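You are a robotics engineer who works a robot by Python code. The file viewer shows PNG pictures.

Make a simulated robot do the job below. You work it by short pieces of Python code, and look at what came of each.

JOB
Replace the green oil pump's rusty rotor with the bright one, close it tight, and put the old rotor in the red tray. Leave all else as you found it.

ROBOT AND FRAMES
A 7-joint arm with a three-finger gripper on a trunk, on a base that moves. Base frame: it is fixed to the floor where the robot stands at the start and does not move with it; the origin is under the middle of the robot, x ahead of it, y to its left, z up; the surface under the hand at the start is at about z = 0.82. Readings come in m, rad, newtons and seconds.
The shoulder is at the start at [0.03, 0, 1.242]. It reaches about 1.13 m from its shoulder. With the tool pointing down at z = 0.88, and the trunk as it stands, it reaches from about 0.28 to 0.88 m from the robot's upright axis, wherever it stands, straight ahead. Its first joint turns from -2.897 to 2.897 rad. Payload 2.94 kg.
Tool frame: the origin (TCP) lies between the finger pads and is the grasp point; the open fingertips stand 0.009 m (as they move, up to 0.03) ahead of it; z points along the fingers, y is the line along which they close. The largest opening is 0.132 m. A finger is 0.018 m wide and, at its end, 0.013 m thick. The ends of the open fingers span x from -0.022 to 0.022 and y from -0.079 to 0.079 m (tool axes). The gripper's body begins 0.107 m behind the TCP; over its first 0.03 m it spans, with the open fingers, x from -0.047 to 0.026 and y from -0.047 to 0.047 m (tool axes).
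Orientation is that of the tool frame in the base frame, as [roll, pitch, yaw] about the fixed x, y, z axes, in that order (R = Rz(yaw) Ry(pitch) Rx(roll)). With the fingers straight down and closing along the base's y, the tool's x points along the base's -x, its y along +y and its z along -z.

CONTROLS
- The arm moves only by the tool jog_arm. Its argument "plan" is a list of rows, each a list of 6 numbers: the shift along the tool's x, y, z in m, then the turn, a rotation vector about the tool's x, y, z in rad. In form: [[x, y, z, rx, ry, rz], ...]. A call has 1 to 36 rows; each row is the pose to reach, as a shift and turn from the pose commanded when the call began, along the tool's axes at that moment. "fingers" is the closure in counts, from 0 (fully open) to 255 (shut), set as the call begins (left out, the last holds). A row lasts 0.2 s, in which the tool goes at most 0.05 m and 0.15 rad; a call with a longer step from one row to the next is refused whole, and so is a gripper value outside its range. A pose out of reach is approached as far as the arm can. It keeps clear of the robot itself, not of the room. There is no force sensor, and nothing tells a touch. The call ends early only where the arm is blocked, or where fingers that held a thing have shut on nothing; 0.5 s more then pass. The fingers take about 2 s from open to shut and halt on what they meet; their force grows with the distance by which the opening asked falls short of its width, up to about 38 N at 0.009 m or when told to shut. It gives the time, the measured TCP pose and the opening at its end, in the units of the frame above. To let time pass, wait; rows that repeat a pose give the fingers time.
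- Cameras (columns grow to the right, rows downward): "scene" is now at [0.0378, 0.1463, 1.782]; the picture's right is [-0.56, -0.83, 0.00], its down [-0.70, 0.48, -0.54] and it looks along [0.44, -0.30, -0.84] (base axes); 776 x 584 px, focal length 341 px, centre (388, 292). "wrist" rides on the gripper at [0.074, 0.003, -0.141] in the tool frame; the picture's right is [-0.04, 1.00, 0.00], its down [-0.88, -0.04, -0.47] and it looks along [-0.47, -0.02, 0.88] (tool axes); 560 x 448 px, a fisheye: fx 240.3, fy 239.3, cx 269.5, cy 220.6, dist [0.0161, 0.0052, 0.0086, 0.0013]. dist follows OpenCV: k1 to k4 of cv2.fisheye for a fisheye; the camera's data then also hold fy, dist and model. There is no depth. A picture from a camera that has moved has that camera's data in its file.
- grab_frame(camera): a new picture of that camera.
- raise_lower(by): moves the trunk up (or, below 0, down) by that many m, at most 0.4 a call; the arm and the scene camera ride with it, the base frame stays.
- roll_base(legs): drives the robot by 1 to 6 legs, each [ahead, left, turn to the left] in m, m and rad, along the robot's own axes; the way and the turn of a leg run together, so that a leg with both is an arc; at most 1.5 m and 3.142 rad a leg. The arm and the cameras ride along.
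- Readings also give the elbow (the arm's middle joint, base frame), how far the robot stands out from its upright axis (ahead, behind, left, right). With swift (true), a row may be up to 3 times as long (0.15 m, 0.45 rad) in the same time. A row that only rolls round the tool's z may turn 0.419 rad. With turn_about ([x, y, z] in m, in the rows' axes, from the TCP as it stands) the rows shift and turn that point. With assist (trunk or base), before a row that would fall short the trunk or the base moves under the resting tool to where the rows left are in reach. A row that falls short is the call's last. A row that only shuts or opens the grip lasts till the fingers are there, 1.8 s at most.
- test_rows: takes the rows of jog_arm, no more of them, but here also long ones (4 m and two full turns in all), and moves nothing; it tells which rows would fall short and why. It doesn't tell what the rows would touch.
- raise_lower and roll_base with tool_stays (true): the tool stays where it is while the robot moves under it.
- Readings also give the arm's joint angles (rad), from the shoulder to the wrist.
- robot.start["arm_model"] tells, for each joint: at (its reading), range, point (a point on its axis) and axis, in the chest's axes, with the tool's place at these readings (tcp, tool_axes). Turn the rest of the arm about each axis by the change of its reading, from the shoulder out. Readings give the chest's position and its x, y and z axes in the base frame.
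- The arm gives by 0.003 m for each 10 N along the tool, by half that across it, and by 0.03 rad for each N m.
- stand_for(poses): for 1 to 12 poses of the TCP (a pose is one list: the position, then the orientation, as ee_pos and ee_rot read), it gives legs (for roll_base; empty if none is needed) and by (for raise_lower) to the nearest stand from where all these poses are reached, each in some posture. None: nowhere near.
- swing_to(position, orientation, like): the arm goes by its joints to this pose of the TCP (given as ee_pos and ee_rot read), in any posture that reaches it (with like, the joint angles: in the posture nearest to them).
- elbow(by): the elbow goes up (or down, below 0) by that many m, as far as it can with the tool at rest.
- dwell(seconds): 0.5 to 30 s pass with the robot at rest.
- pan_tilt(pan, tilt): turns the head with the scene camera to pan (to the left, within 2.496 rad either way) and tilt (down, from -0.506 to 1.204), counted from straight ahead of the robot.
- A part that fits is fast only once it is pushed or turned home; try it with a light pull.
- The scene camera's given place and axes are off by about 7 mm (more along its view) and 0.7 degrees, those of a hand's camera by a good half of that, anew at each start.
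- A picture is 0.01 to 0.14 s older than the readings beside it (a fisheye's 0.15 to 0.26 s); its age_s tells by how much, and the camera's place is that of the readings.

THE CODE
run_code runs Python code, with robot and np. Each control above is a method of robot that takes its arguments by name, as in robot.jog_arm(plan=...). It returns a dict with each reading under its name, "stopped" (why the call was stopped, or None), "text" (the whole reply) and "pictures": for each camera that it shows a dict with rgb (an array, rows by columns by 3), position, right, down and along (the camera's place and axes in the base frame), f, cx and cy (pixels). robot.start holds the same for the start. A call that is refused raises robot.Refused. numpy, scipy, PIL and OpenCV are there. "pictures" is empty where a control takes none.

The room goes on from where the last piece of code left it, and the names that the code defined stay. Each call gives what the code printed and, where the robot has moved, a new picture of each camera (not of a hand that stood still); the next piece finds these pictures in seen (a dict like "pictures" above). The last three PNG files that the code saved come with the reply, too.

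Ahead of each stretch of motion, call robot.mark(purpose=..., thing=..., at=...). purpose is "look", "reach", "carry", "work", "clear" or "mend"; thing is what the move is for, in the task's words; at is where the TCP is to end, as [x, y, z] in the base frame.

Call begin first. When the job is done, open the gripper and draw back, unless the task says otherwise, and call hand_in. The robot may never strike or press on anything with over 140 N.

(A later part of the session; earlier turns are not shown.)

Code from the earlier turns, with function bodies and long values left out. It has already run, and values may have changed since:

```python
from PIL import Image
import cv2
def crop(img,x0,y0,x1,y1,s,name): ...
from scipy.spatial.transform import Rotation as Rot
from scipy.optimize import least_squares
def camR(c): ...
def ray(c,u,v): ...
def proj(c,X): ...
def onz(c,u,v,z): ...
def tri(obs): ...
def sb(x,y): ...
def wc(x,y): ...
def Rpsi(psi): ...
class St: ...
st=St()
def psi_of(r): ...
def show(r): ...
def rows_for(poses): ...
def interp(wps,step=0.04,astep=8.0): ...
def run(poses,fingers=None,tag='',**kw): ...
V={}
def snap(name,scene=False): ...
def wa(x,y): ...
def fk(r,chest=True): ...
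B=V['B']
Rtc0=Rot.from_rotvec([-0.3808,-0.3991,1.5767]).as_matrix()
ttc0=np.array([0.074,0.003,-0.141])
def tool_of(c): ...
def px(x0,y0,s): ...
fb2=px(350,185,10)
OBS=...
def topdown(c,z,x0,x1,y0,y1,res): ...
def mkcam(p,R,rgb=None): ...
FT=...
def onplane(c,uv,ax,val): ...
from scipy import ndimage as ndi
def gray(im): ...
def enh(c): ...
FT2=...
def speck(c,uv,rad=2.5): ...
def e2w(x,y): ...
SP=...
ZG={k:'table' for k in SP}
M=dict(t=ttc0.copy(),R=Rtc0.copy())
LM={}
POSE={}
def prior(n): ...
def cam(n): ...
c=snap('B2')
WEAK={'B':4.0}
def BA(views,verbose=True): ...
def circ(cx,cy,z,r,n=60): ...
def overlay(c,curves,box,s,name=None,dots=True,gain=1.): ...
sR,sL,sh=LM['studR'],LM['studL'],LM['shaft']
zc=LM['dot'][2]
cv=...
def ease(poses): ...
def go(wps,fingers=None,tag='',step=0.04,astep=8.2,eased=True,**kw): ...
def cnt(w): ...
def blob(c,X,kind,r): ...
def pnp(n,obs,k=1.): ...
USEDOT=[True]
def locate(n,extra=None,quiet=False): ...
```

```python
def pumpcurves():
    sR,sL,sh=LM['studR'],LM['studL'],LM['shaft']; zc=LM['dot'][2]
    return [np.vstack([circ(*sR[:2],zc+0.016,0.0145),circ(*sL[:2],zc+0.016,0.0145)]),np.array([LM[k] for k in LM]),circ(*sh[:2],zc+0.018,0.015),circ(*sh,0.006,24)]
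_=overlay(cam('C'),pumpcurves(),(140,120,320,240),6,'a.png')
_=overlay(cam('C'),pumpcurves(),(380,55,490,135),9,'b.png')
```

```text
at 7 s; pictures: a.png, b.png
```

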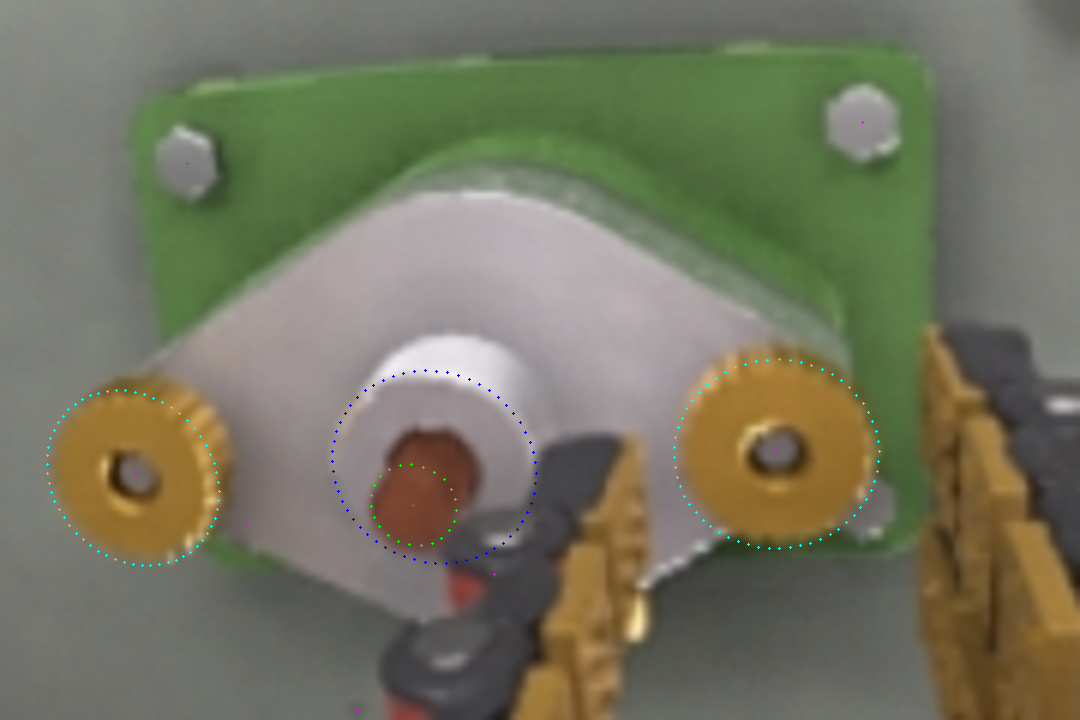

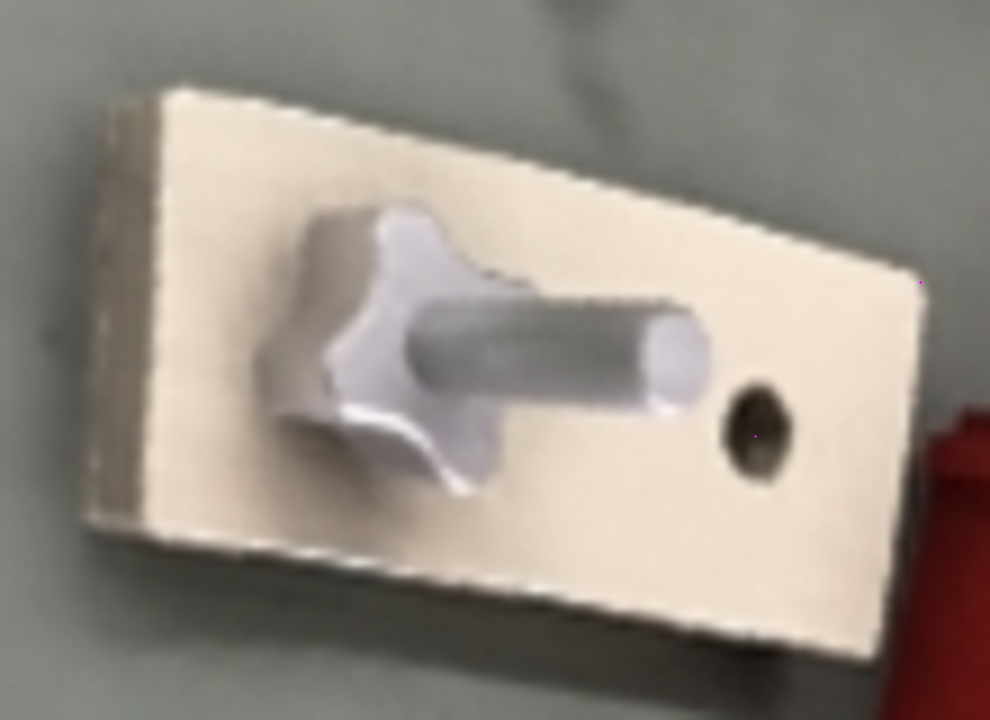

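```python
fc=px(140,120,6);fc2=px(380,55,9)
for k,uv in dict(studR=fc(778,450),studL=fc(137,473),bFR=fc(862,124),bFL=fc(186,164),shaft=fc(413,506),hole=fc2(758,431)).items(): OBS[k]['C']=uv
del OBS['brd'];del LM['brd']
OBS['newtop']={'B':fb2(595,612),'C':fc2(676,363)}
def discover(n,thr=5):
    c=V[n];cc=cam(n);speck(c,(100,100));d=c['_dog'];zt=LM['s1'][2]
    mn=(d==ndi.minimum_filter(d,7))&(d<-thr);new=[]
    for v,u in zip(*np.nonzero(mn)):
        if not(9<u<550 and 9<v<438): continue
        pa=c['rgb'][v-5:v+6,u-5:u+6].astype(float); ring=np.concatenate([pa[0],pa[-1],pa[:,0],pa[:,-1]])
        if ring.mean(1).std()>3.5 or ring.mean()<85 or np.abs(ring[:,0]-ring[:,2]).max()>15 or (ring[:,1]-ring[:,2]).mean()<0: continue
        pa=c['rgb'][v-3:v+4,u-3:u+4].astype(float).mean(2); ring=np.concatenate([pa[0],pa[-1],pa[:,0],pa[:,-1]])
        if np.median(ring)-ring.min()>9: continue
        q,s=speck(c,(u,v),1.5);X=onz(cc,*q,zt)
        if not(0.25<X[0]<0.9 and -0.35<X[1]<0.5): continue
        if min(np.linalg.norm(X-LM[k]) for k in LM)<0.008: continue
        k='t%d'%len(ZG);ZG[k]='table';LM[k]=X;OBS[k]={n:q};new.append((k,X[:2].round(3).tolist(),round(s,1)))
    return new
for n in 'CBA': print(discover(n,4))
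for n in '0AC': locate(n)
D=BA(['0','A','B','C'])
def rel(n,X):
    p,R=POSE[n]; return R.T@(np.array(X)-p)
print(rel('C',LM['studR']))
```

```text
[('t22', [0.543, 0.442], np.float32(7.5)), ('t23', [0.492, 0.406], np.float32(9.4)), ('t24', [0.567, 0.006], np.float32(7.1)), ('t25', [0.6, -0.079], np.float32(4.4)), ('t26', [0.431, 0.361], np.float32(8.4)), ('t27', [0.519, -0.305], np.float32(5.6))]
[('t28', [0.307, 0.173], np.float32(5.8))]
[('t29', [0.544, 0.262], np.float32(6.3)), ('t30', [0.718, 0.348], np.float32(4.2))]
Traceback (most recent call last):
  File "code15", line 21, in <module>
    for n in '0AC': locate(n)
                    ~~~~~~^^^
  File "code13", line 51, in locate
    psi=np.degrees(np.arctan2(R[1,1],R[0,1]))-90; psi=c['cmd'][1]+(psi-c['cmd'][1]+180)%360-180
                                                      ~^^^^^^^
KeyError: 'cmd'
at 7 s; pictures: none, as the robot has not moved
```

```python
V['0']['cmd']=(np.array(robot.start['ee_pos']),0.)
for n in '0AC': locate(n)
D=BA(['0','A','B','C'])
def rel(n,X):
    p,R=POSE[n]; return R.T@(np.array(X)-p)
print(rel('C',LM['studR']))
```

```text
0 at [ 0.4626 -0.2699  1.0338] psi -0.01 z [-0.0001  0.0012] | dev [-0.0007  0.0003  0.0001 -0.0005  0.0006  0.0009] | -cmd [-0.0015 -0.0011  0.0006] n 9 rms 0.07 ['s1', 's3', 's4', 's5', 's6', 's7', 's8', 's13', 't28']
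A at [ 0.5016 -0.0172  1.0141] psi -49.83 z [ 0.0017 -0.003 ] | dev [ 0.0007  0.0001 -0.0005 -0.0012 -0.0008  0.0011] | -cmd [-0.0034  0.0028  0.0041] n 12 rms 0.09 ['s1', 's2', 's3', 's5', 's6', 's7', 's8', 's11', 't25', 't29', 't30', 'dot']
C at [0.5282 0.078  0.9467] psi -158.09 z [ 0.0051 -0.0062] | dev [ 0.002  -0.001   0.0006 -0.0011 -0.0032 -0.0002] | -cmd [0.0032 0.0004 0.0017] n 15 rms 0.09 ['s1', 's2', 's4', 's6', 's10', 's12', 's13', 's14', 't22', 't23', 't24', 't25', 't26', 't27', 't28']
cost 20.2 mount [ 0.0003 -0.0005  0.0018  0.0018  0.0019 -0.0033] tipz 0.0289
0 [ 0.4623 -0.2697  1.034 ] dev [-0.001   0.0004  0.0003 -0.0009  0.0019  0.0007] z [-0.0014  0.0009] n 18 rms 0.18 bNR [0.5 0.1]
A [ 0.5009 -0.0171  1.014 ] dev [ 0.0001  0.0003 -0.0006 -0.0012  0.0007  0.0016] z [ 0.0002 -0.003 ] n 20 rms 0.1 bNL [-0.3 -0.1]
B [0.5256 0.0644 0.9725] dev [-0.0005 -0.0021  0.0002 -0.0015 -0.0001  0.024 ] z [-0.0052 -0.0033] n 22 rms 0.11 newtop [-0.   0.5]
C [0.5271 0.0784 0.9464] dev [ 0.0009 -0.0005  0.0003 -0.0014 -0.0016 -0.0002] z [ 0.0036 -0.0065] n 22 rms 0.09 newtop [-0.3 -0.2]
finger rms 0.4585421277288999
studR [0.5242 0.0779 0.8944]
studL [0.4893 0.1694 0.8943]
shaft [0.507  0.124  0.9114]
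dot [0.4838 0.1119 0.8808]
bNR [0.4953 0.0496 0.8323]
bNL [0.4514 0.1652 0.8323]
bFR [0.5645 0.0762 0.8323]
hole [ 0.7034 -0.1093  0.8354]
s1 [0.6546 0.2048 0.8185]
bFL [0.5201 0.1917 0.8323]
newtop [ 0.6781 -0.0443  0.8951]
[-0.003  -0.0011  0.0521]
at 7 s; pictures: none, as the robot has not moved
```

```python
def sync(n,g=1.): st.p=st.p+g*(POSE[n][0]-st.p)
sync('C')
NR=LM['studR'][:2].copy(); NL=LM['studL'][:2].copy()
r=go([([*NR,0.935],-158),([*NR,0.915],-158)],step=0.012,tag='D')
snap('D'); locate('D'); print(rel('D',LM['studR']))
_=overlay(cam('D'),pumpcurves(),(140,130,330,260),5,'a.png')
```

```text
4 D t 7.7 pos [0.524, 0.0776, 0.9143] rot [3.138, -0.001, 0.385] w 0.0352 q [-0.155, 0.372, 0.585, 1.765, -0.009, 0.415, 2.922] stopped None | cmd [0.5242 0.0779 0.915 ] -158.0
D at [0.5244 0.0764 0.9156] psi -157.96 z [ 0.0026 -0.0064] | dev [ 0.0004 -0.001   0.0012 -0.0025 -0.0017  0.0012] | -cmd [ 0.0002 -0.0015  0.0006] n 12 rms 0.09 ['s1', 's4', 's6', 's10', 's12', 's13', 't23', 't24', 't25', 't26', 't27', 't28']
[ 0.0004 -0.0017  0.0212]
at 8 s; pictures: scene, wrist, a.png
```

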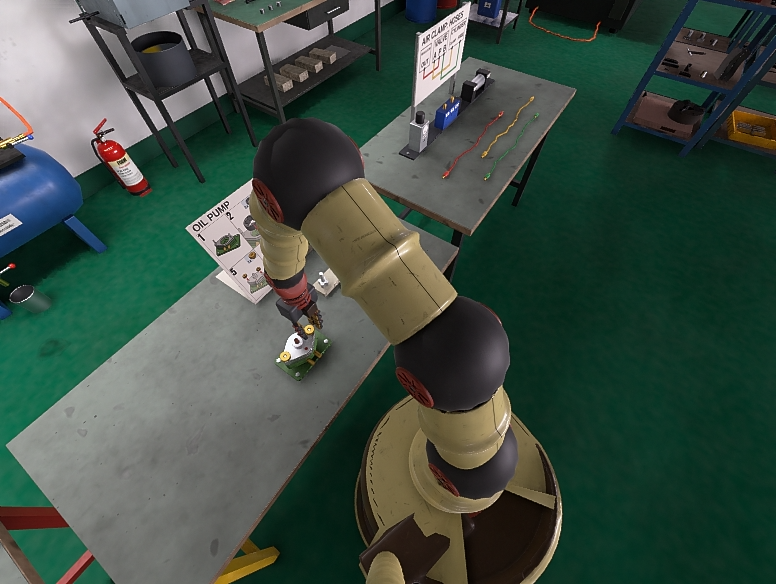

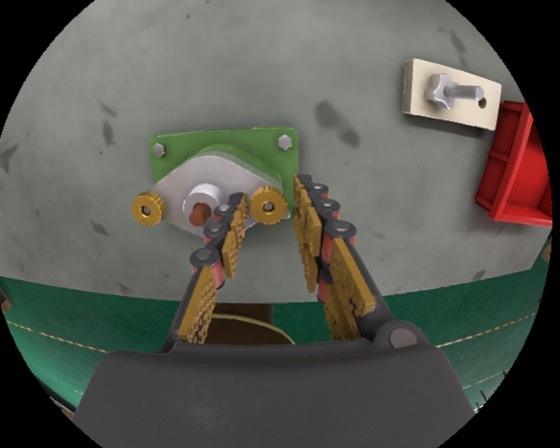

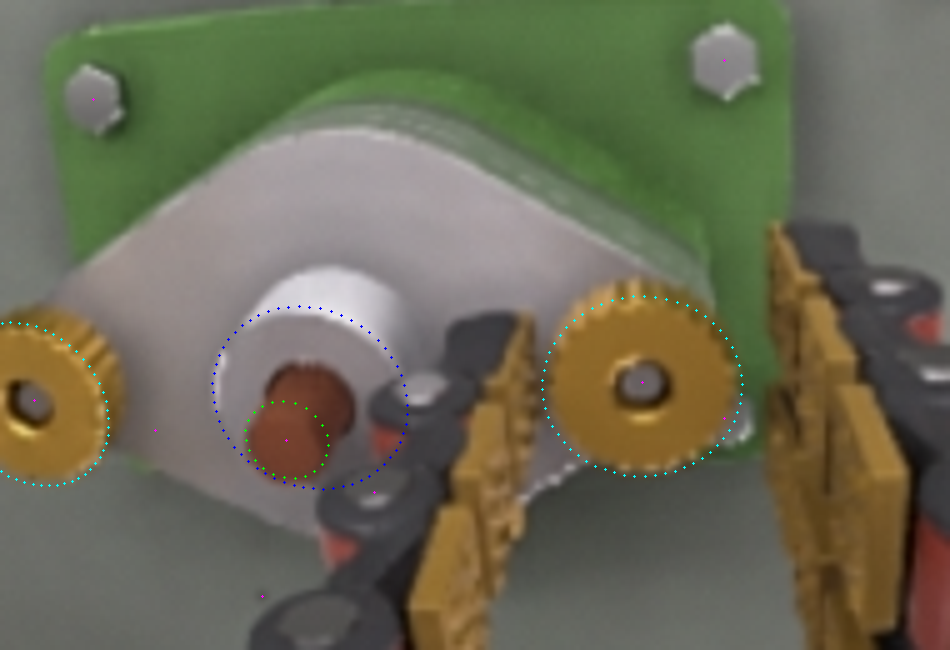

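```python
sync('D',0.8)
robot.mark(purpose='work',thing="unscrew the right nut",at=[*NR,0.916])
r=run([(np.array([*NR,0.915]),-158)]*4,fingers=255,tag='gripR')
snap('E'); locate('E'); print(rel('E',LM['studR']))
_=overlay(cam('E'),pumpcurves(),(215,160,325,250),9,'a.png')
r=go([([*NR,0.915],-34)],astep=16,tag='turn')
snap('F'); locate('F'); print(rel('F',LM['studR']))
_=overlay(cam('F'),pumpcurves(),(215,160,325,250),9,'b.png')
```

```text
5 gripR t 8.6 pos [0.5244, 0.0794, 0.9138] rot [3.136, -0.001, 0.384] w 0.0266 q [-0.161, 0.372, 0.585, 1.765, -0.01, 0.414, 2.929] stopped None | cmd [0.5242 0.0779 0.915 ] -158
E at [0.525  0.0786 0.9141] psi -157.97 z [ 0.004  -0.0073] | dev [ 0.001  -0.0007  0.0005 -0.0022 -0.0019  0.0019] | -cmd [ 0.0008  0.0007 -0.0009] n 13 rms 0.09 ['s1', 's3', 's4', 's6', 's10', 's12', 's13', 't23', 't24', 't25', 't26', 't27', 't28']
[-0.0011  0.0002  0.0198]
6 turn t 10.8 pos [0.5234, 0.0792, 0.9145] rot [3.139, 0.004, 2.546] w 0.0266 q [-0.155, 0.363, 0.597, 1.761, 0.005, 0.412, 0.747] stopped None | cmd [0.5242 0.0779 0.915 ] -34.0
F at [0.5245 0.0804 0.9149] psi -34.14 z [0.0057 0.0014] | dev [ 0.0009  0.0013  0.      0.0003 -0.0002 -0.0005] | -cmd [ 0.0003  0.0024 -0.0001] n 1 rms 0.08 ['dot']
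[-0.001  -0.0023  0.0205]
at 11 s; pictures: scene, wrist, a.png, b.png
```

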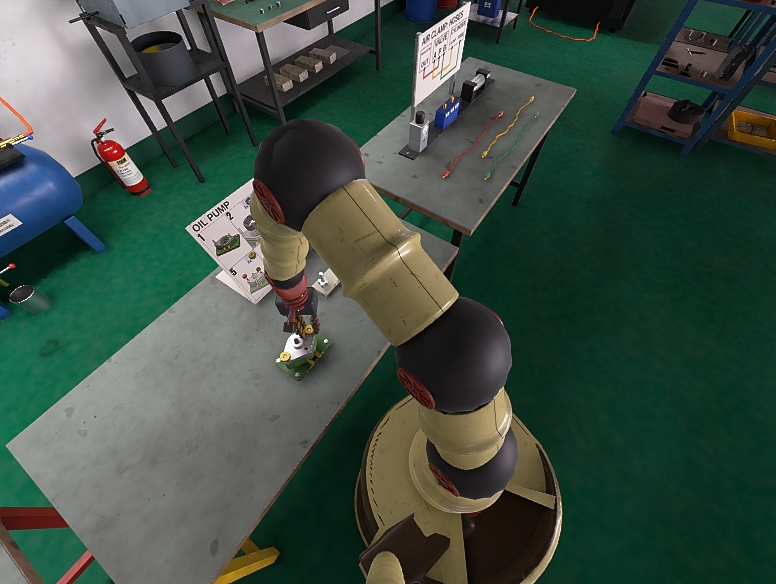

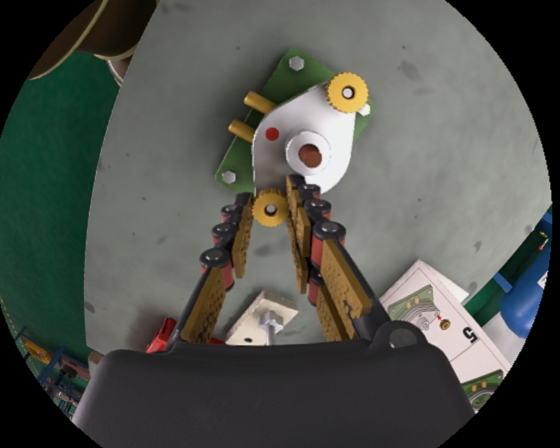

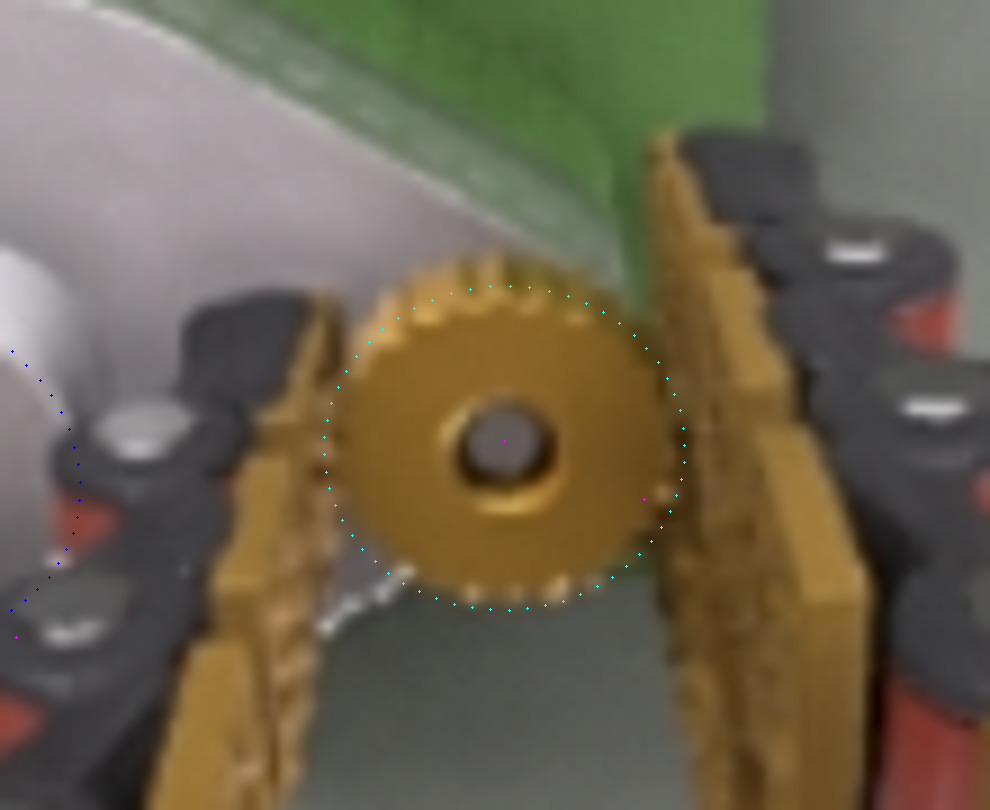

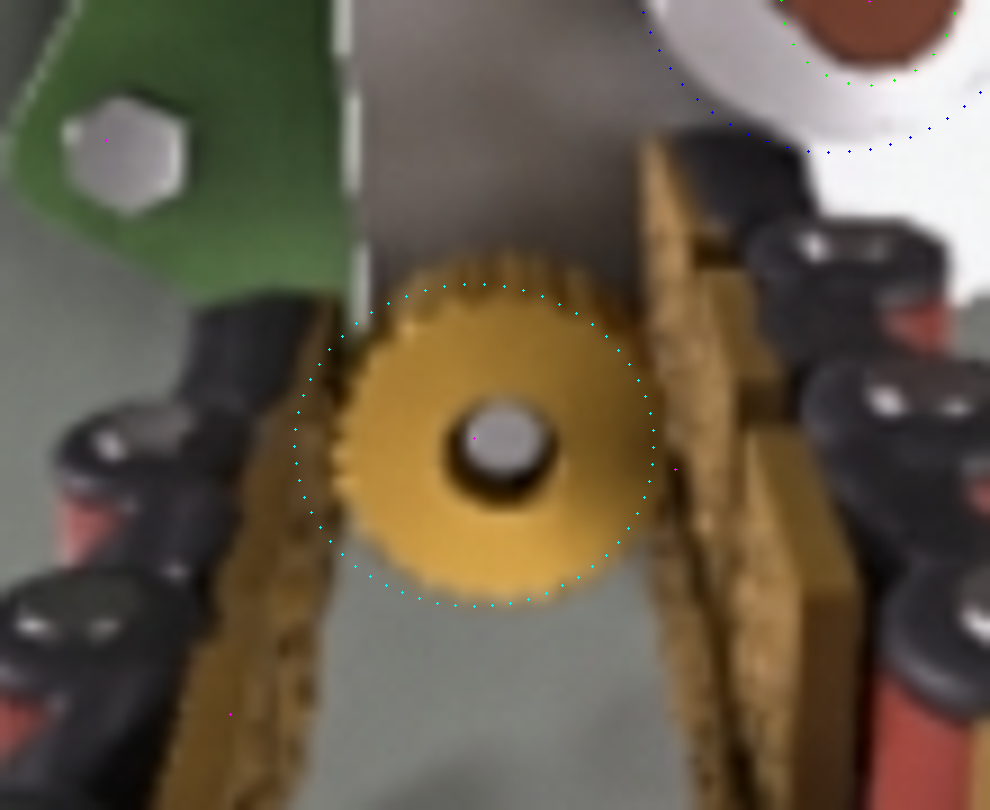

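```python
def coarse(n):
    c=V[n];speck(c,(100,100)); p0,R0=prior(n)
    g=c['rgb'].astype(np.float32); gg=g.mean(2)
    sd=np.sqrt(np.maximum(ndi.uniform_filter(gg**2,13)-ndi.uniform_filter(gg,13)**2,0))
    S=np.clip(-c['_dog'],0,6)*(sd<7); S=ndi.gaussian_filter(ndi.maximum_filter(S,3),0.7)
    X=np.array([LM[k] for k in LM if ZG.get(k)=='table']);best=(-1,)
    for a in np.arange(-8,8.1,0.4):
        R=Rot.from_euler('z',a,degrees=True).as_matrix()@R0; cc=mkcam(p0+R@M['t'],R@M['R'])
        d=np.array([[i,j,0] for i in(-.003,-.0015,0,.0015,.003) for j in(-.003,-.0015,0,.0015,.003)])
        uv=proj(cc,X[None]-d[:,None]); s=ndi.map_coordinates(S,[uv[...,1],uv[...,0]],order=1).sum(1); i=s.argmax()
        if s[i]>best[0]: best=(s[i],p0+d[i],R,a)
    return best[1],best[2]
def pnp(n,obs,k=1.):
    p0,R0=prior(n); ks=list(obs); X=np.array([LM[q] for q in ks]);U=np.array([obs[q] for q in ks]); w=np.array([0.2 if ZG.get(q)=='table' else 0.4 for q in ks])
    def f(x,det=False):
        p=p0+x[:3];R=Rot.from_rotvec(x[3:]).as_matrix()@R0
        e=proj(mkcam(p+R@M['t'],R@M['R']),X)-U
        if det: return p,R,dict(zip(ks,e))
        return np.concatenate([x[:3]/0.0015/k,x[3:5]/0.003/k,x[5:]/0.03,(e/w[:,None]).ravel()])
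    x0=np.r_[POSE[n][0]-p0,Rot.from_matrix(POSE[n][1]@R0.T).as_rotvec()]
    s=least_squares(f,x0,x_scale=0.001,loss='soft_l1',f_scale=1.5); return (*f(s.x,True),s.x)
PSI={}
def locate(n,extra=None,quiet=False):
    c=V[n]; POSE[n]=coarse(n); obs={}
    for rad,thr in ((3,4),(1.2,2.5)):
        cc=cam(n); obs=dict(extra or {})
        for k in LM:
            if ZG.get(k)!='table': continue
            uv=proj(cc,LM[k]); u,v=int(round(uv[0])),int(round(uv[1]))
            if not(7<u<552 and 7<v<440): continue
            pa=c['rgb'][v-5:v+6,u-5:u+6].astype(float); ring=np.concatenate([pa[0],pa[-1],pa[:,0],pa[:,-1]])
            if ring.mean(1).std()>7 or ring.mean()<60 or np.abs(ring[:,0]-ring[:,2]).max()>20 or (ring[:,1]-ring[:,2]).mean()<0: continue
            q,s=speck(c,uv,rad)
            if s>thr: obs[k]=q
        if USEDOT[0]:
            q=blob(cc,LM['dot'],'dot',0.005)
            if q: obs['dot']=q
        if not obs: print('no landmarks'); POSE[n]=prior(n); return POSE[n]
        p,R,e,x=pnp(n,obs); POSE[n]=(p,R)
    obs={k:v for k,v in obs.items() if np.abs(e[k]).max()<0.8}
    for k in LM:
        if ZG.get(k)=='table' and n in OBS[k] and k not in obs and np.abs(proj(cam(n),LM[k])-OBS[k][n]).max()>1: del OBS[k][n]
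    for k,v in obs.items(): OBS[k][n]=v
    psi=np.degrees(np.arctan2(R[1,1],R[0,1]))-90; psi=c['cmd'][1]+(psi-c['cmd'][1]+180)%360-180; PSI[n]=psi
    if not quiet: print(n,'at',p,'psi',round(psi,2),'z',R[:2,2],'| dev',x,'| -cmd',p-c['cmd'][0],'n',len(obs),'rms',round(np.sqrt(np.mean(np.square(list(e.values())))),2))
    return p,R
locate('F'); snap('F2'); locate('F2'); print(rel('F2',LM['studR']))
Image.fromarray(np.hstack([overlay(cam(n),[],(247,184,295,232),12,gain=1.3) for n in ('E','F2')])).save('a.png')
```

```text
F at [0.5233 0.0785 0.9143] psi -36.43 z [0.0058 0.0014] | dev [-0.0002 -0.0005 -0.0005  0.0005 -0.0003 -0.0404] | -cmd [-0.0009  0.0006 -0.0007] n 13 rms 0.12
F2 at [0.5235 0.0786 0.9144] psi -36.44 z [0.0044 0.002 ] | dev [-0.     -0.0005 -0.0005  0.001   0.0012 -0.0405] | -cmd [-0.0007  0.0006 -0.0006] n 12 rms 0.13
[-0.0009 -0.0002  0.02  ]
at 11 s; pictures: a.png
```

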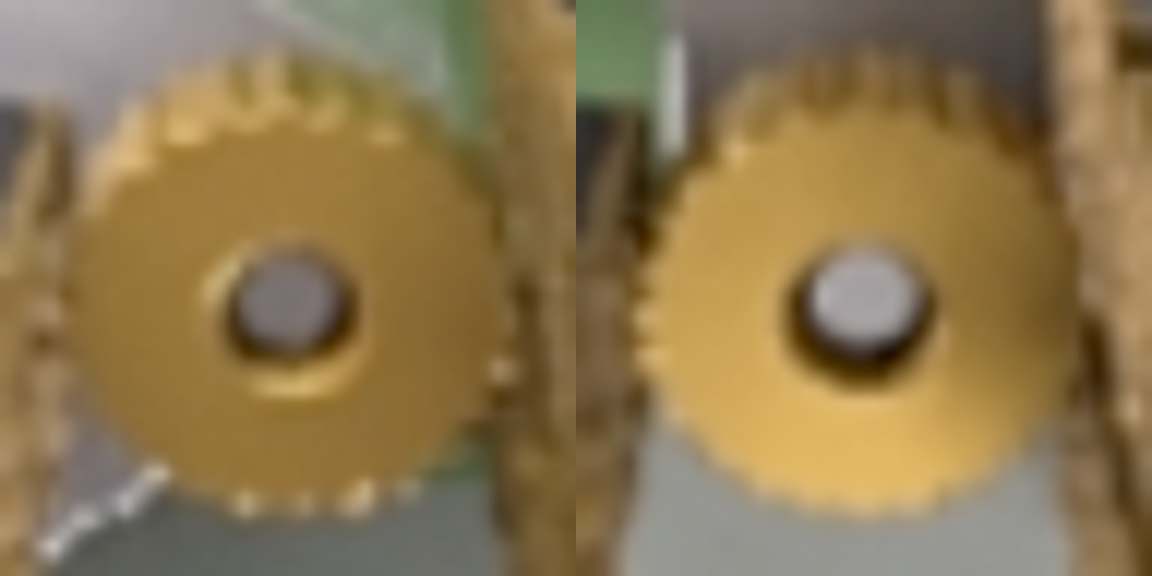

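```python
def ease(poses):
    p1,a1=poses[-1]; p0,a0=poses[-2] if len(poses)>1 else (st.p,st.psi)
    d=np.linalg.norm(p1-p0); da=abs(a1-a0)
    fr=[0.75,0.96,0.995] if (d>0.012 or da>6) else [0.9,0.99] if (d>0.0006 or da>0.5) else []
    return poses[:-1]+[(p0+(p1-p0)*f,a0+(a1-a0)*f) for f in fr]+[poses[-1]]
try:
    r=go([([*NR,0.9162],176)],astep=14,tag='turn')
except robot.Refused as e:
    print(e); r=go([([*NR,0.9162],176)],astep=14,tag='turn',swift=True)
snap('G'); locate('G'); print(rel('G',LM['studR']))
def nutview(ns,name='a.png'): Image.fromarray(np.hstack([overlay(mkcam(V[n]['position'],camR(V[n]),V[n]['rgb']),[],(247,184,295,232),10,gain=1.3) for n in ns])).save(name)
nutview(['E','F2','G'])
```

```text
7 turn t 14.5 pos [0.5256, 0.0786, 0.9149] rot [3.139, 0.003, -0.066] w 0.0266 q [-0.159, 0.367, 0.592, 1.761, -0.003, 0.421, -2.913] stopped None | cmd [0.5242 0.0779 0.9162] 176.0
G at [0.5253 0.0784 0.9152] psi 175.7 z [-0.     -0.0061] | dev [ 0.0006 -0.     -0.     -0.0033 -0.0028 -0.0078] | -cmd [ 0.0011  0.0005 -0.001 ] n 15 rms 0.21
[-0.0011  0.0004  0.0209]
at 14 s; pictures: scene, wrist, a.png
```

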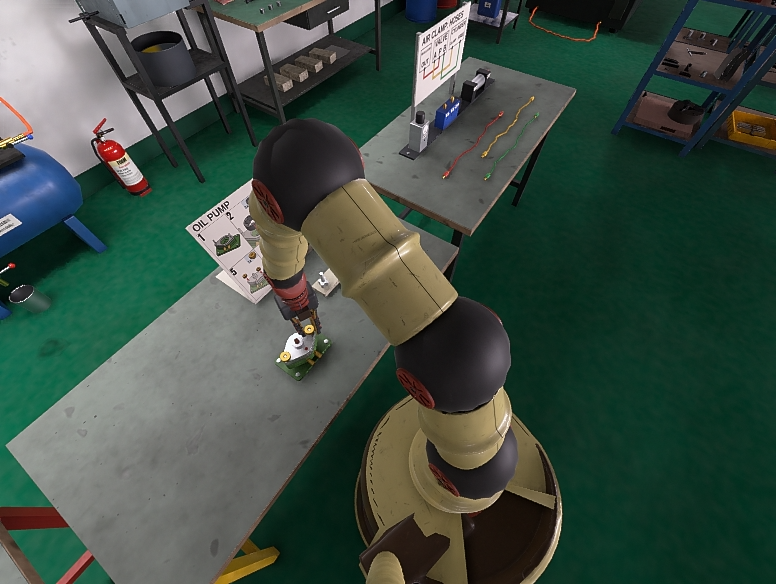

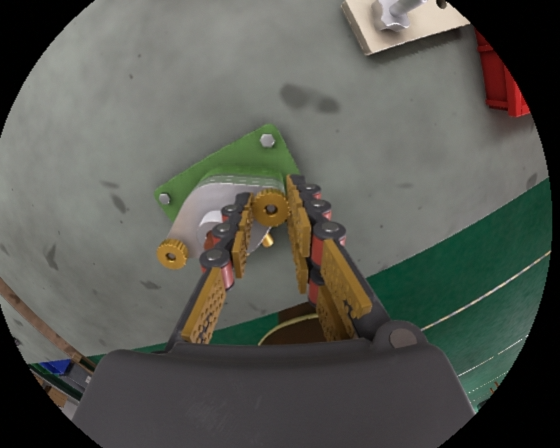

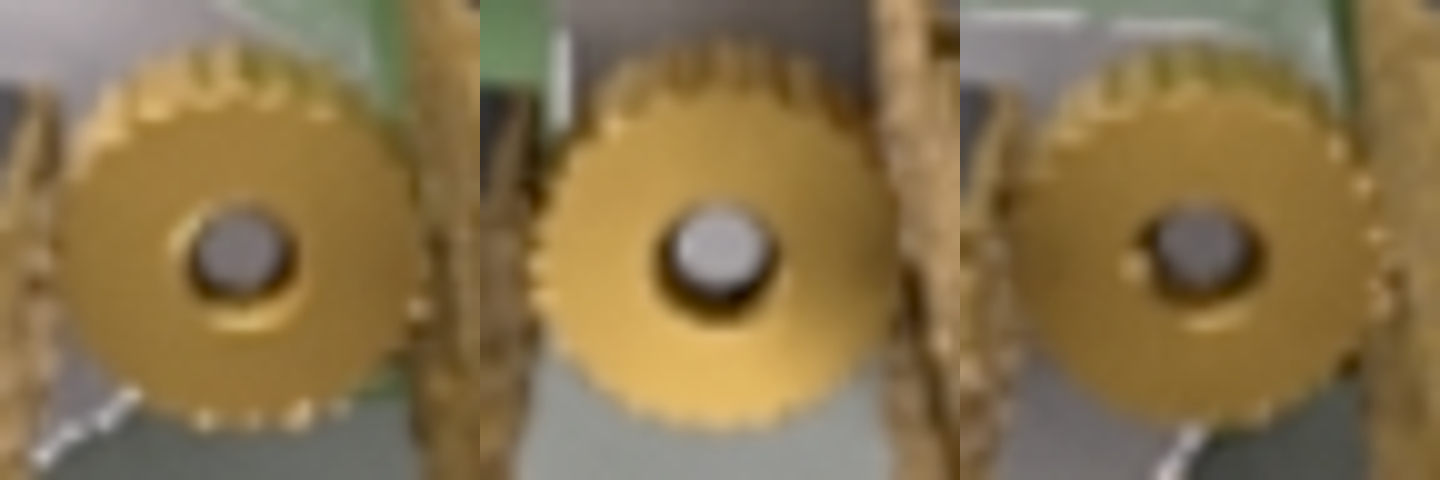

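```python
def P3(xy,z): return np.array([xy[0],xy[1],z],float)
def rewind(xy,z,psi1,lift=0.935,w=0.034):
    s=np.sign(psi1-st.psi); a=st.psi; z0=st.p[2]
    ps=[(st.p.copy(),a),(P3(xy,(z0+lift)/2),a+8*s),(P3(xy,lift),a+16*s)]
    a0=a+16*s;a1=psi1-19*s;n=int(np.ceil(abs(a1-a0)/23.5))
    ps+=[(P3(xy,lift),a0+(a1-a0)*i/n) for i in range(1,n+1)]
    ps+=[(P3(xy,lift+(z-lift)*f),psi1-d*s) for f,d in((0.45,11),(0.85,3),(1,0))]
    return run(ps,fingers=cnt(w),tag='rewind')
def stroke(xy,z1,psi1,astep=20,fingers=255):
    ps=[(st.p.copy(),st.psi)]+ease(interp([(P3(xy,z1),psi1)],astep=astep))
    return run(ps,fingers=fingers,tag='stroke')
r=rewind(NR,0.9162,-160)
snap('H'); locate('H'); print(rel('H',LM['studR']))
if not r['stopped'] and np.abs(rel('H',LM['studR'])[:2]).max()<0.003:
    r=stroke(NR,0.9162+0.0012+0.002,178)
    snap('I'); locate('I'); print(rel('I',LM['studR']))
    nutview(['G','H','I'])
```

```text
8 rewind t 19.1 pos [0.5224, 0.0792, 0.914] rot [-3.14, 0.007, 0.346] w 0.0341 q [-0.155, 0.351, 0.621, 1.74, 0.003, 0.431, 2.948] stopped None | cmd [0.5242 0.0779 0.9162] -160.0
H at [0.524  0.0774 0.9165] psi -158.55 z [-0.0013 -0.0008] | dev [ 0.0015 -0.0013  0.0019  0.0013 -0.0058  0.0291] | -cmd [-0.0002 -0.0005  0.0003] n 12 rms 0.07
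[ 0.0004 -0.0004  0.0221]
9 stroke t 24.2 pos [0.5226, 0.0788, 0.9169] rot [-3.139, 0.004, -0.034] w 0.0264 q [-0.155, 0.346, 0.623, 1.742, 0.007, 0.431, -2.958] stopped None | cmd [0.5242 0.0779 0.9194] 178.0
I at [0.5236 0.0782 0.9167] psi 177.96 z [-0.0019 -0.0014] | dev [ 0.001  -0.0005 -0.     -0.0022 -0.0023 -0.0008] | -cmd [-0.0005  0.0003 -0.0027] n 14 rms 0.09
[0.0006 0.0002 0.0223]
at 24 s; pictures: scene, wrist, a.png
```

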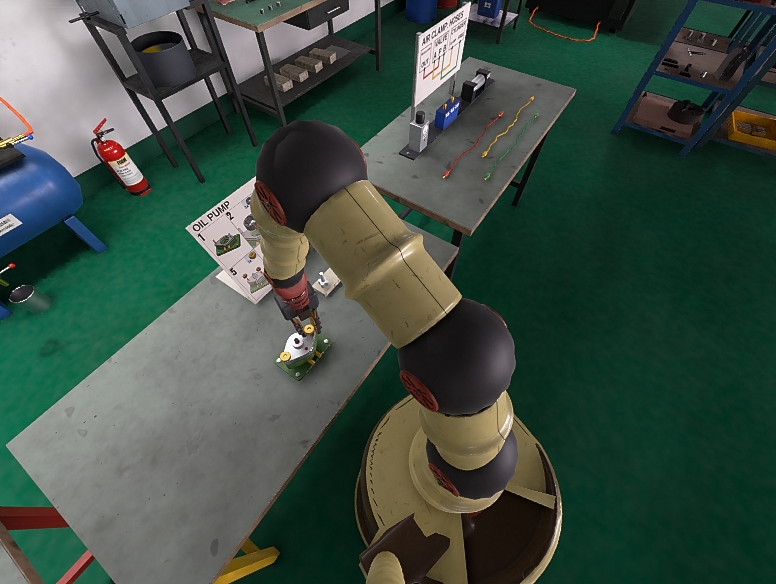

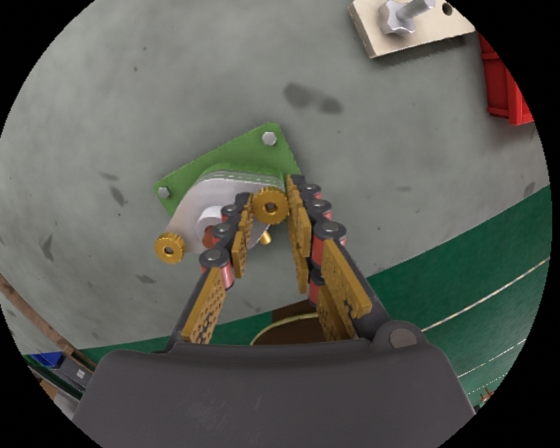

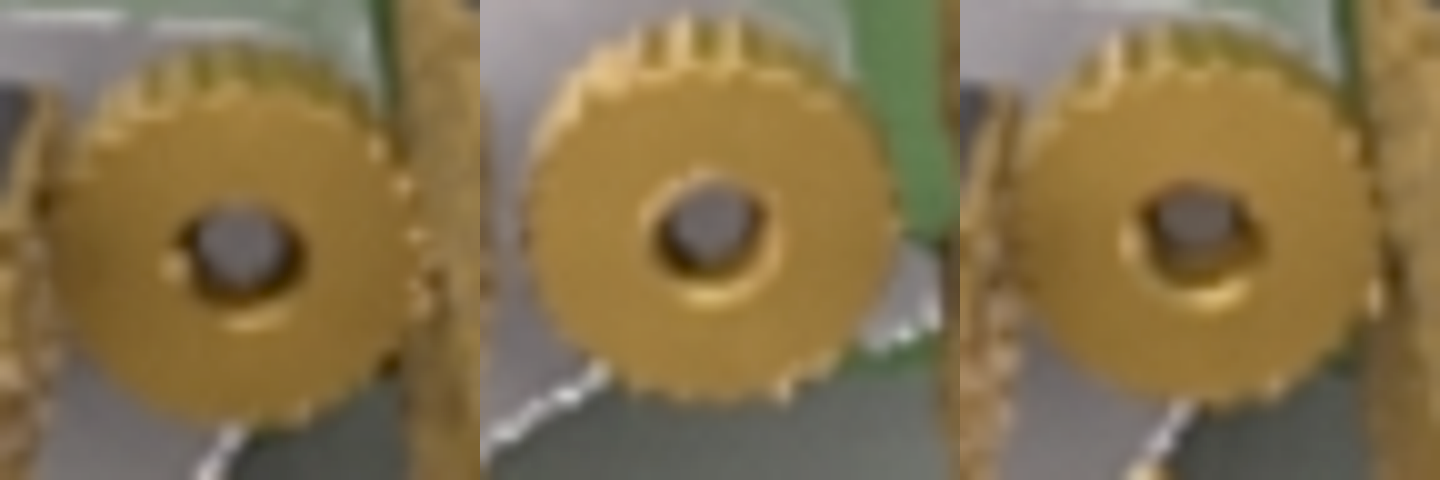

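```python
def cyc(xy,key,z,a0,a1,dz,n):
    r=rewind(xy,z,a0)
    snap(n+'a'); locate(n+'a'); e=rel(n+'a',LM[key]); print(e)
    if r['stopped'] or np.abs(e[:2]).max()>0.003: return None
    r=stroke(xy,z+dz,a1)
    snap(n); locate(n); print(rel(n,LM[key]))
    return POSE[n][0][2]-st.p[2]
print(cyc(NR,'studR',0.9174,-160,178,0.0032,'J'))
nutview(['I','Ja','J'])
```

```text
10 rewind t 29.1 pos [0.5243, 0.0787, 0.9177] rot [3.14, 0.0, 0.344] w 0.0346 q [-0.157, 0.335, 0.641, 1.723, -0.003, 0.436, 2.955] stopped None | cmd [0.5242 0.0779 0.9174] -160.0
Ja at [0.5261 0.0791 0.917 ] psi -160.2 z [ 0.0023 -0.0007] | dev [ 0.0011 -0.     -0.0002  0.0014 -0.0019  0.0005] | -cmd [ 0.0019  0.0011 -0.0004] n 12 rms 0.08
[-0.0023  0.0004  0.0226]
11 stroke t 34.4 pos [0.5238, 0.0793, 0.9161] rot [3.14, -0.004, -0.031] w 0.0266 q [-0.157, 0.321, 0.658, 1.719, 0.002, 0.438, -2.953] stopped None | cmd [0.5242 0.0779 0.9206] 178.0
J at [0.5258 0.0783 0.918 ] psi 177.99 z [ 0.0055 -0.0058] | dev [ 0.0013 -0.0007  0.0009 -0.0039 -0.0035 -0.003 ] | -cmd [ 0.0017  0.0004 -0.0026] n 14 rms 0.09
[-0.0018  0.0003  0.0237]
-0.0025522759922689264
at 34 s; pictures: scene, wrist, a.png
```

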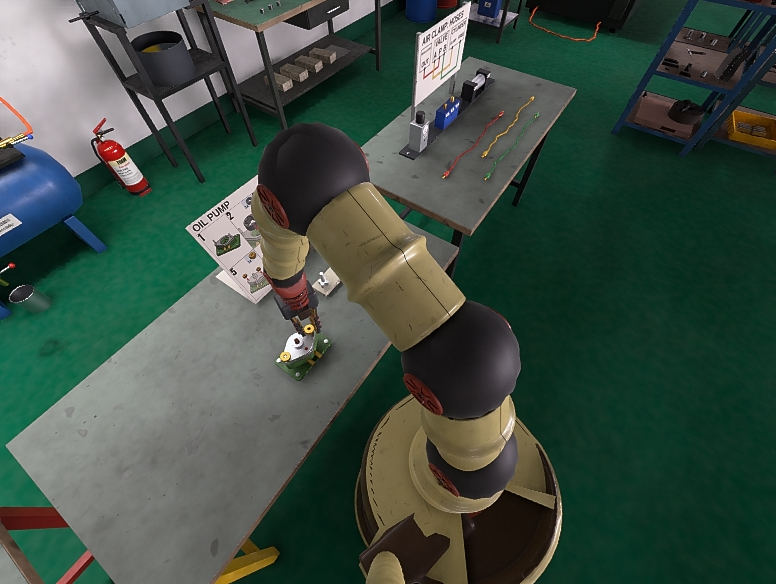

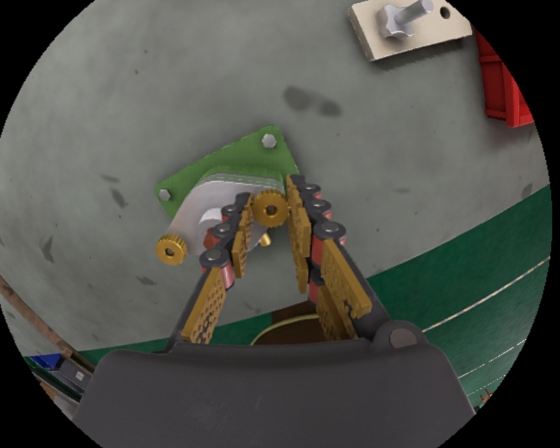

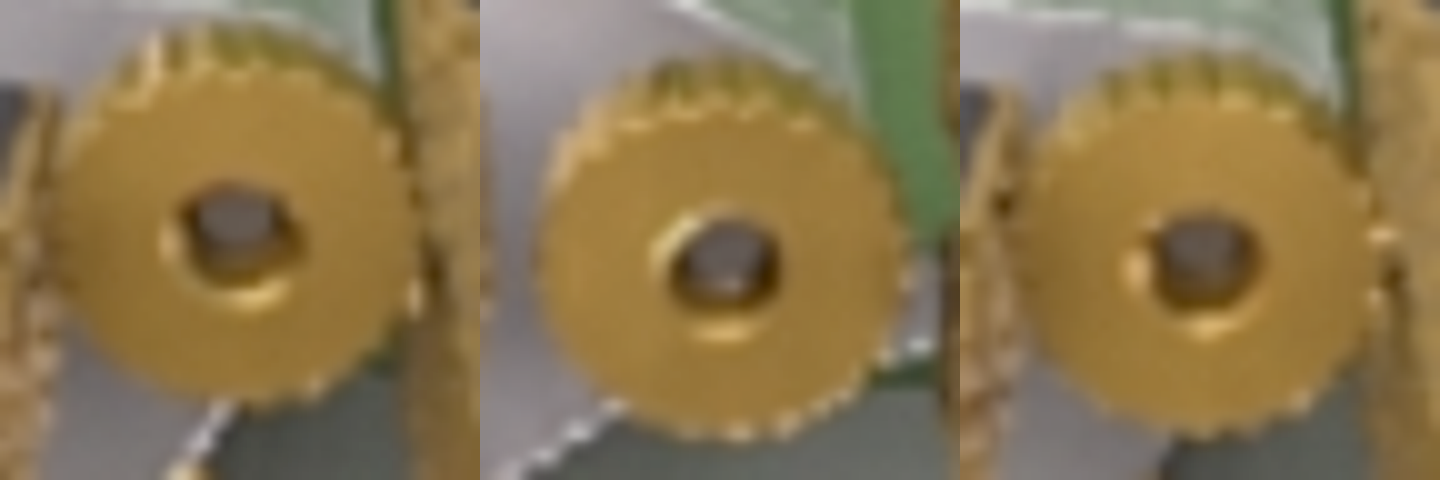

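```python
def nutz(n,xy,z0=0.898,r=0.014):
    c=cam(n); im=c['rgb'].astype(np.float32); f=(im[...,0]-im[...,2])/(im.mean(2)+10)
    d=np.array(xy)-c['position'][:2]; a0=np.arctan2(d[1],d[0]); out=[]
    rs=np.arange(0.010,0.019,0.0001)
    for a in a0+np.radians(np.arange(-35,36,2.5)):
        X=np.stack([xy[0]+rs*np.cos(a),xy[1]+rs*np.sin(a),np.full(len(rs),z0)],1); uv=proj(c,X)
        v=ndi.map_coordinates(f,[uv[:,1],uv[:,0]],order=1); mid=(v[:10].mean()+v[-10:].mean())/2
        if v[:10].mean()-v[-10:].mean()<0.3: continue
        i=np.argmax(v<mid); o,dd=ray(c,*uv[i])
        A_=dd[:2]@dd[:2];q=o[:2]-xy;B_=2*q@dd[:2];C_=q@q-r*r
        if B_*B_-4*A_*C_>0: out.append(o[2]+dd[2]*(-B_+np.sqrt(B_*B_-4*A_*C_))/2/A_)
    return round(float(np.median(out)),4),len(out)
for n in ['C','D','E','F2','G','H','I','Ja','J']: print(n,nutz(n,NR))
```

```text
C (0.8976, 29)
D (0.8963, 29)
E (0.8961, 29)
F2 (0.8967, 29)
G (0.8972, 29)
H (0.8974, 29)
I (0.8984, 29)
Ja (0.8982, 29)
J (0.8994, 29)
at 34 s; pictures: none, as the robot has not moved
```

```python
st.p[:2]+=[0.0006,0.0004]
zs=0.9186
for i in range(2):
    n='K%d'%i
    d=cyc(NR,'studR',zs,-160,178,0.0032,n)
    if d is None: break
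    z0,z1=nutz(n+'a',NR,zs-0.018)[0],nutz(n,NR,zs-0.017)[0]; print('>>',d,z0,z1)
    zs+=0.0012
    if z1-z0>0.002 or z1-z0<0.0005: break
nutview(['J',n+'a',n])
```

```text
12 rewind t 39.1 pos [0.523, 0.0791, 0.9175] rot [3.137, 0.002, 0.35] w 0.0339 q [-0.161, 0.33, 0.644, 1.728, -0.01, 0.436, 2.962] stopped None | cmd [0.5242 0.0779 0.9186] -160.0
K0a at [0.524  0.0782 0.918 ] psi -159.98 z [-0.0002 -0.007 ] | dev [ 0.0012 -0.0011  0.0001 -0.0013 -0.0005  0.0007] | -cmd [-0.0001  0.0003 -0.0006] n 12 rms 0.11
[0.0001 0.0002 0.0236]
13 stroke t 44.3 pos [0.5231, 0.0791, 0.918] rot [-3.139, 0.001, -0.034] w 0.0269 q [-0.154, 0.316, 0.66, 1.723, 0.014, 0.438, -2.967] stopped None | cmd [0.5242 0.0779 0.9218] 178.0
K0 at [0.5237 0.0783 0.9192] psi 177.99 z [-0.0002  0.0009] | dev [ 0.0007 -0.0004  0.0012 -0.002  -0.0015 -0.0011] | -cmd [-0.0004  0.0004 -0.0026] n 15 rms 0.13
[0.0005 0.0004 0.0248]
>> -0.0026289374860120063 0.8997 0.9006
14 rewind t 49.3 pos [0.5236, 0.0773, 0.9188] rot [3.138, 0.002, 0.35] w 0.0343 q [-0.157, 0.346, 0.616, 1.745, -0.009, 0.435, 2.958] stopped None | cmd [0.5242 0.0779 0.9198] -160.0
K1a at [0.5244 0.077  0.919 ] psi -160.08 z [-0.0002 -0.0069] | dev [ 0.0007 -0.0004  0.0002 -0.002  -0.0008 -0.0013] | -cmd [ 0.0002 -0.0009 -0.0008] n 12 rms 0.1
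[ 0.0002 -0.0011  0.0247]
15 stroke t 55.1 pos [0.5229, 0.0787, 0.9214] rot [3.141, 0.002, -0.037] w 0.0269 q [-0.155, 0.335, 0.618, 1.747, 0.003, 0.438, -2.953] stopped None | cmd [0.5242 0.0779 0.923 ] 178.0
K1 at [0.5233 0.0776 0.9219] psi 178.0 z [-0.001  -0.0038] | dev [ 0.0009 -0.0009  0.0006 -0.0038 -0.002   0.0013] | -cmd [-0.0009 -0.0003 -0.0011] n 14 rms 0.11
[ 0.0009 -0.0004  0.0275]
>> -0.0011495782284790534 0.9009 0.904
at 55 s; pictures: scene, wrist, a.png
```

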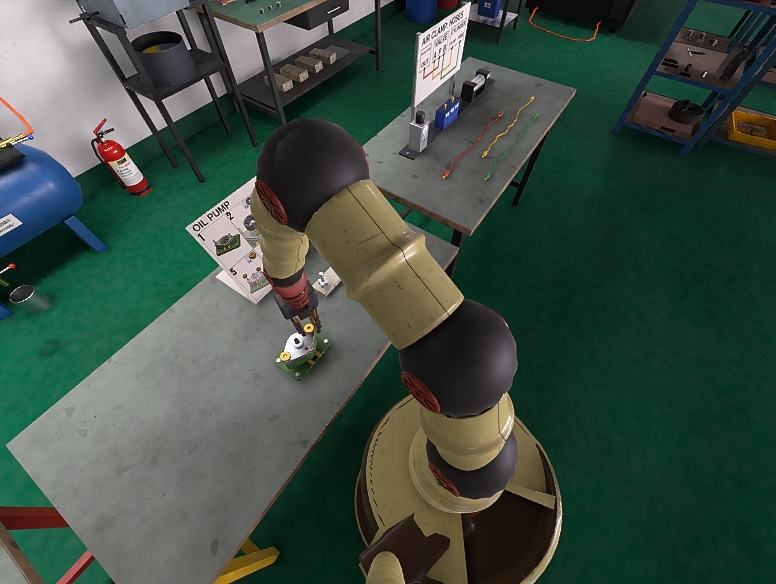

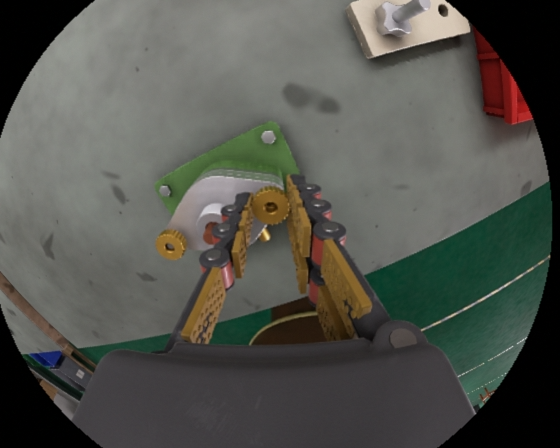

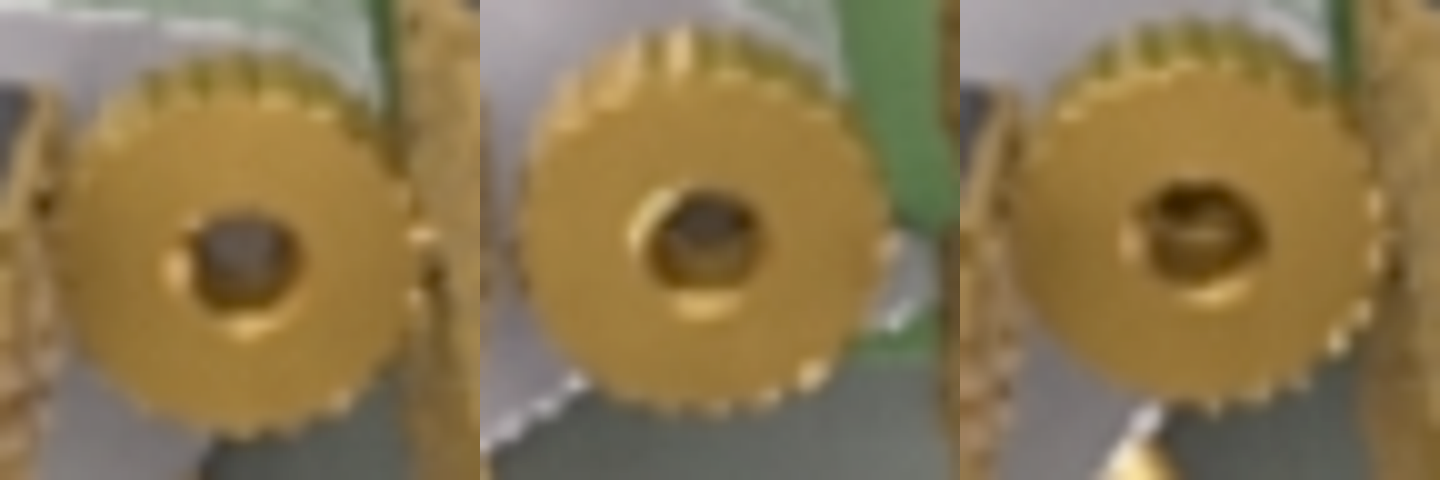

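```python
PR=np.array([0.535,-0.015]); PL=np.array([0.445,0.25])
robot.mark(purpose='carry',thing="the right nut, to the bench",at=[*PR,0.853])
r=go([(P3(NR,0.927),178,0.004),(P3(NR,0.943),178,0.008)],tag='lift')
snap('L'); locate('L'); nutview(['K1','L'])
_=overlay(cam('L'),pumpcurves()[1:2],(215,150,325,240),9,'b.png')
```

```text
16 lift t 56.3 pos [0.5224, 0.0786, 0.9417] rot [3.14, 0.003, -0.037] w 0.0269 q [-0.155, 0.302, 0.602, 1.761, 0.002, 0.473, -2.951] stopped None | cmd [0.5242 0.0779 0.943 ] 178.0
L at [0.5238 0.0781 0.9422] psi 177.97 z [-0.0012 -0.0049] | dev [ 0.0017  0.0003  0.0008 -0.0033 -0.0022  0.0022] | -cmd [-0.0004  0.0001 -0.0008] n 16 rms 0.17
at 56 s; pictures: scene, wrist, a.png, b.png
```

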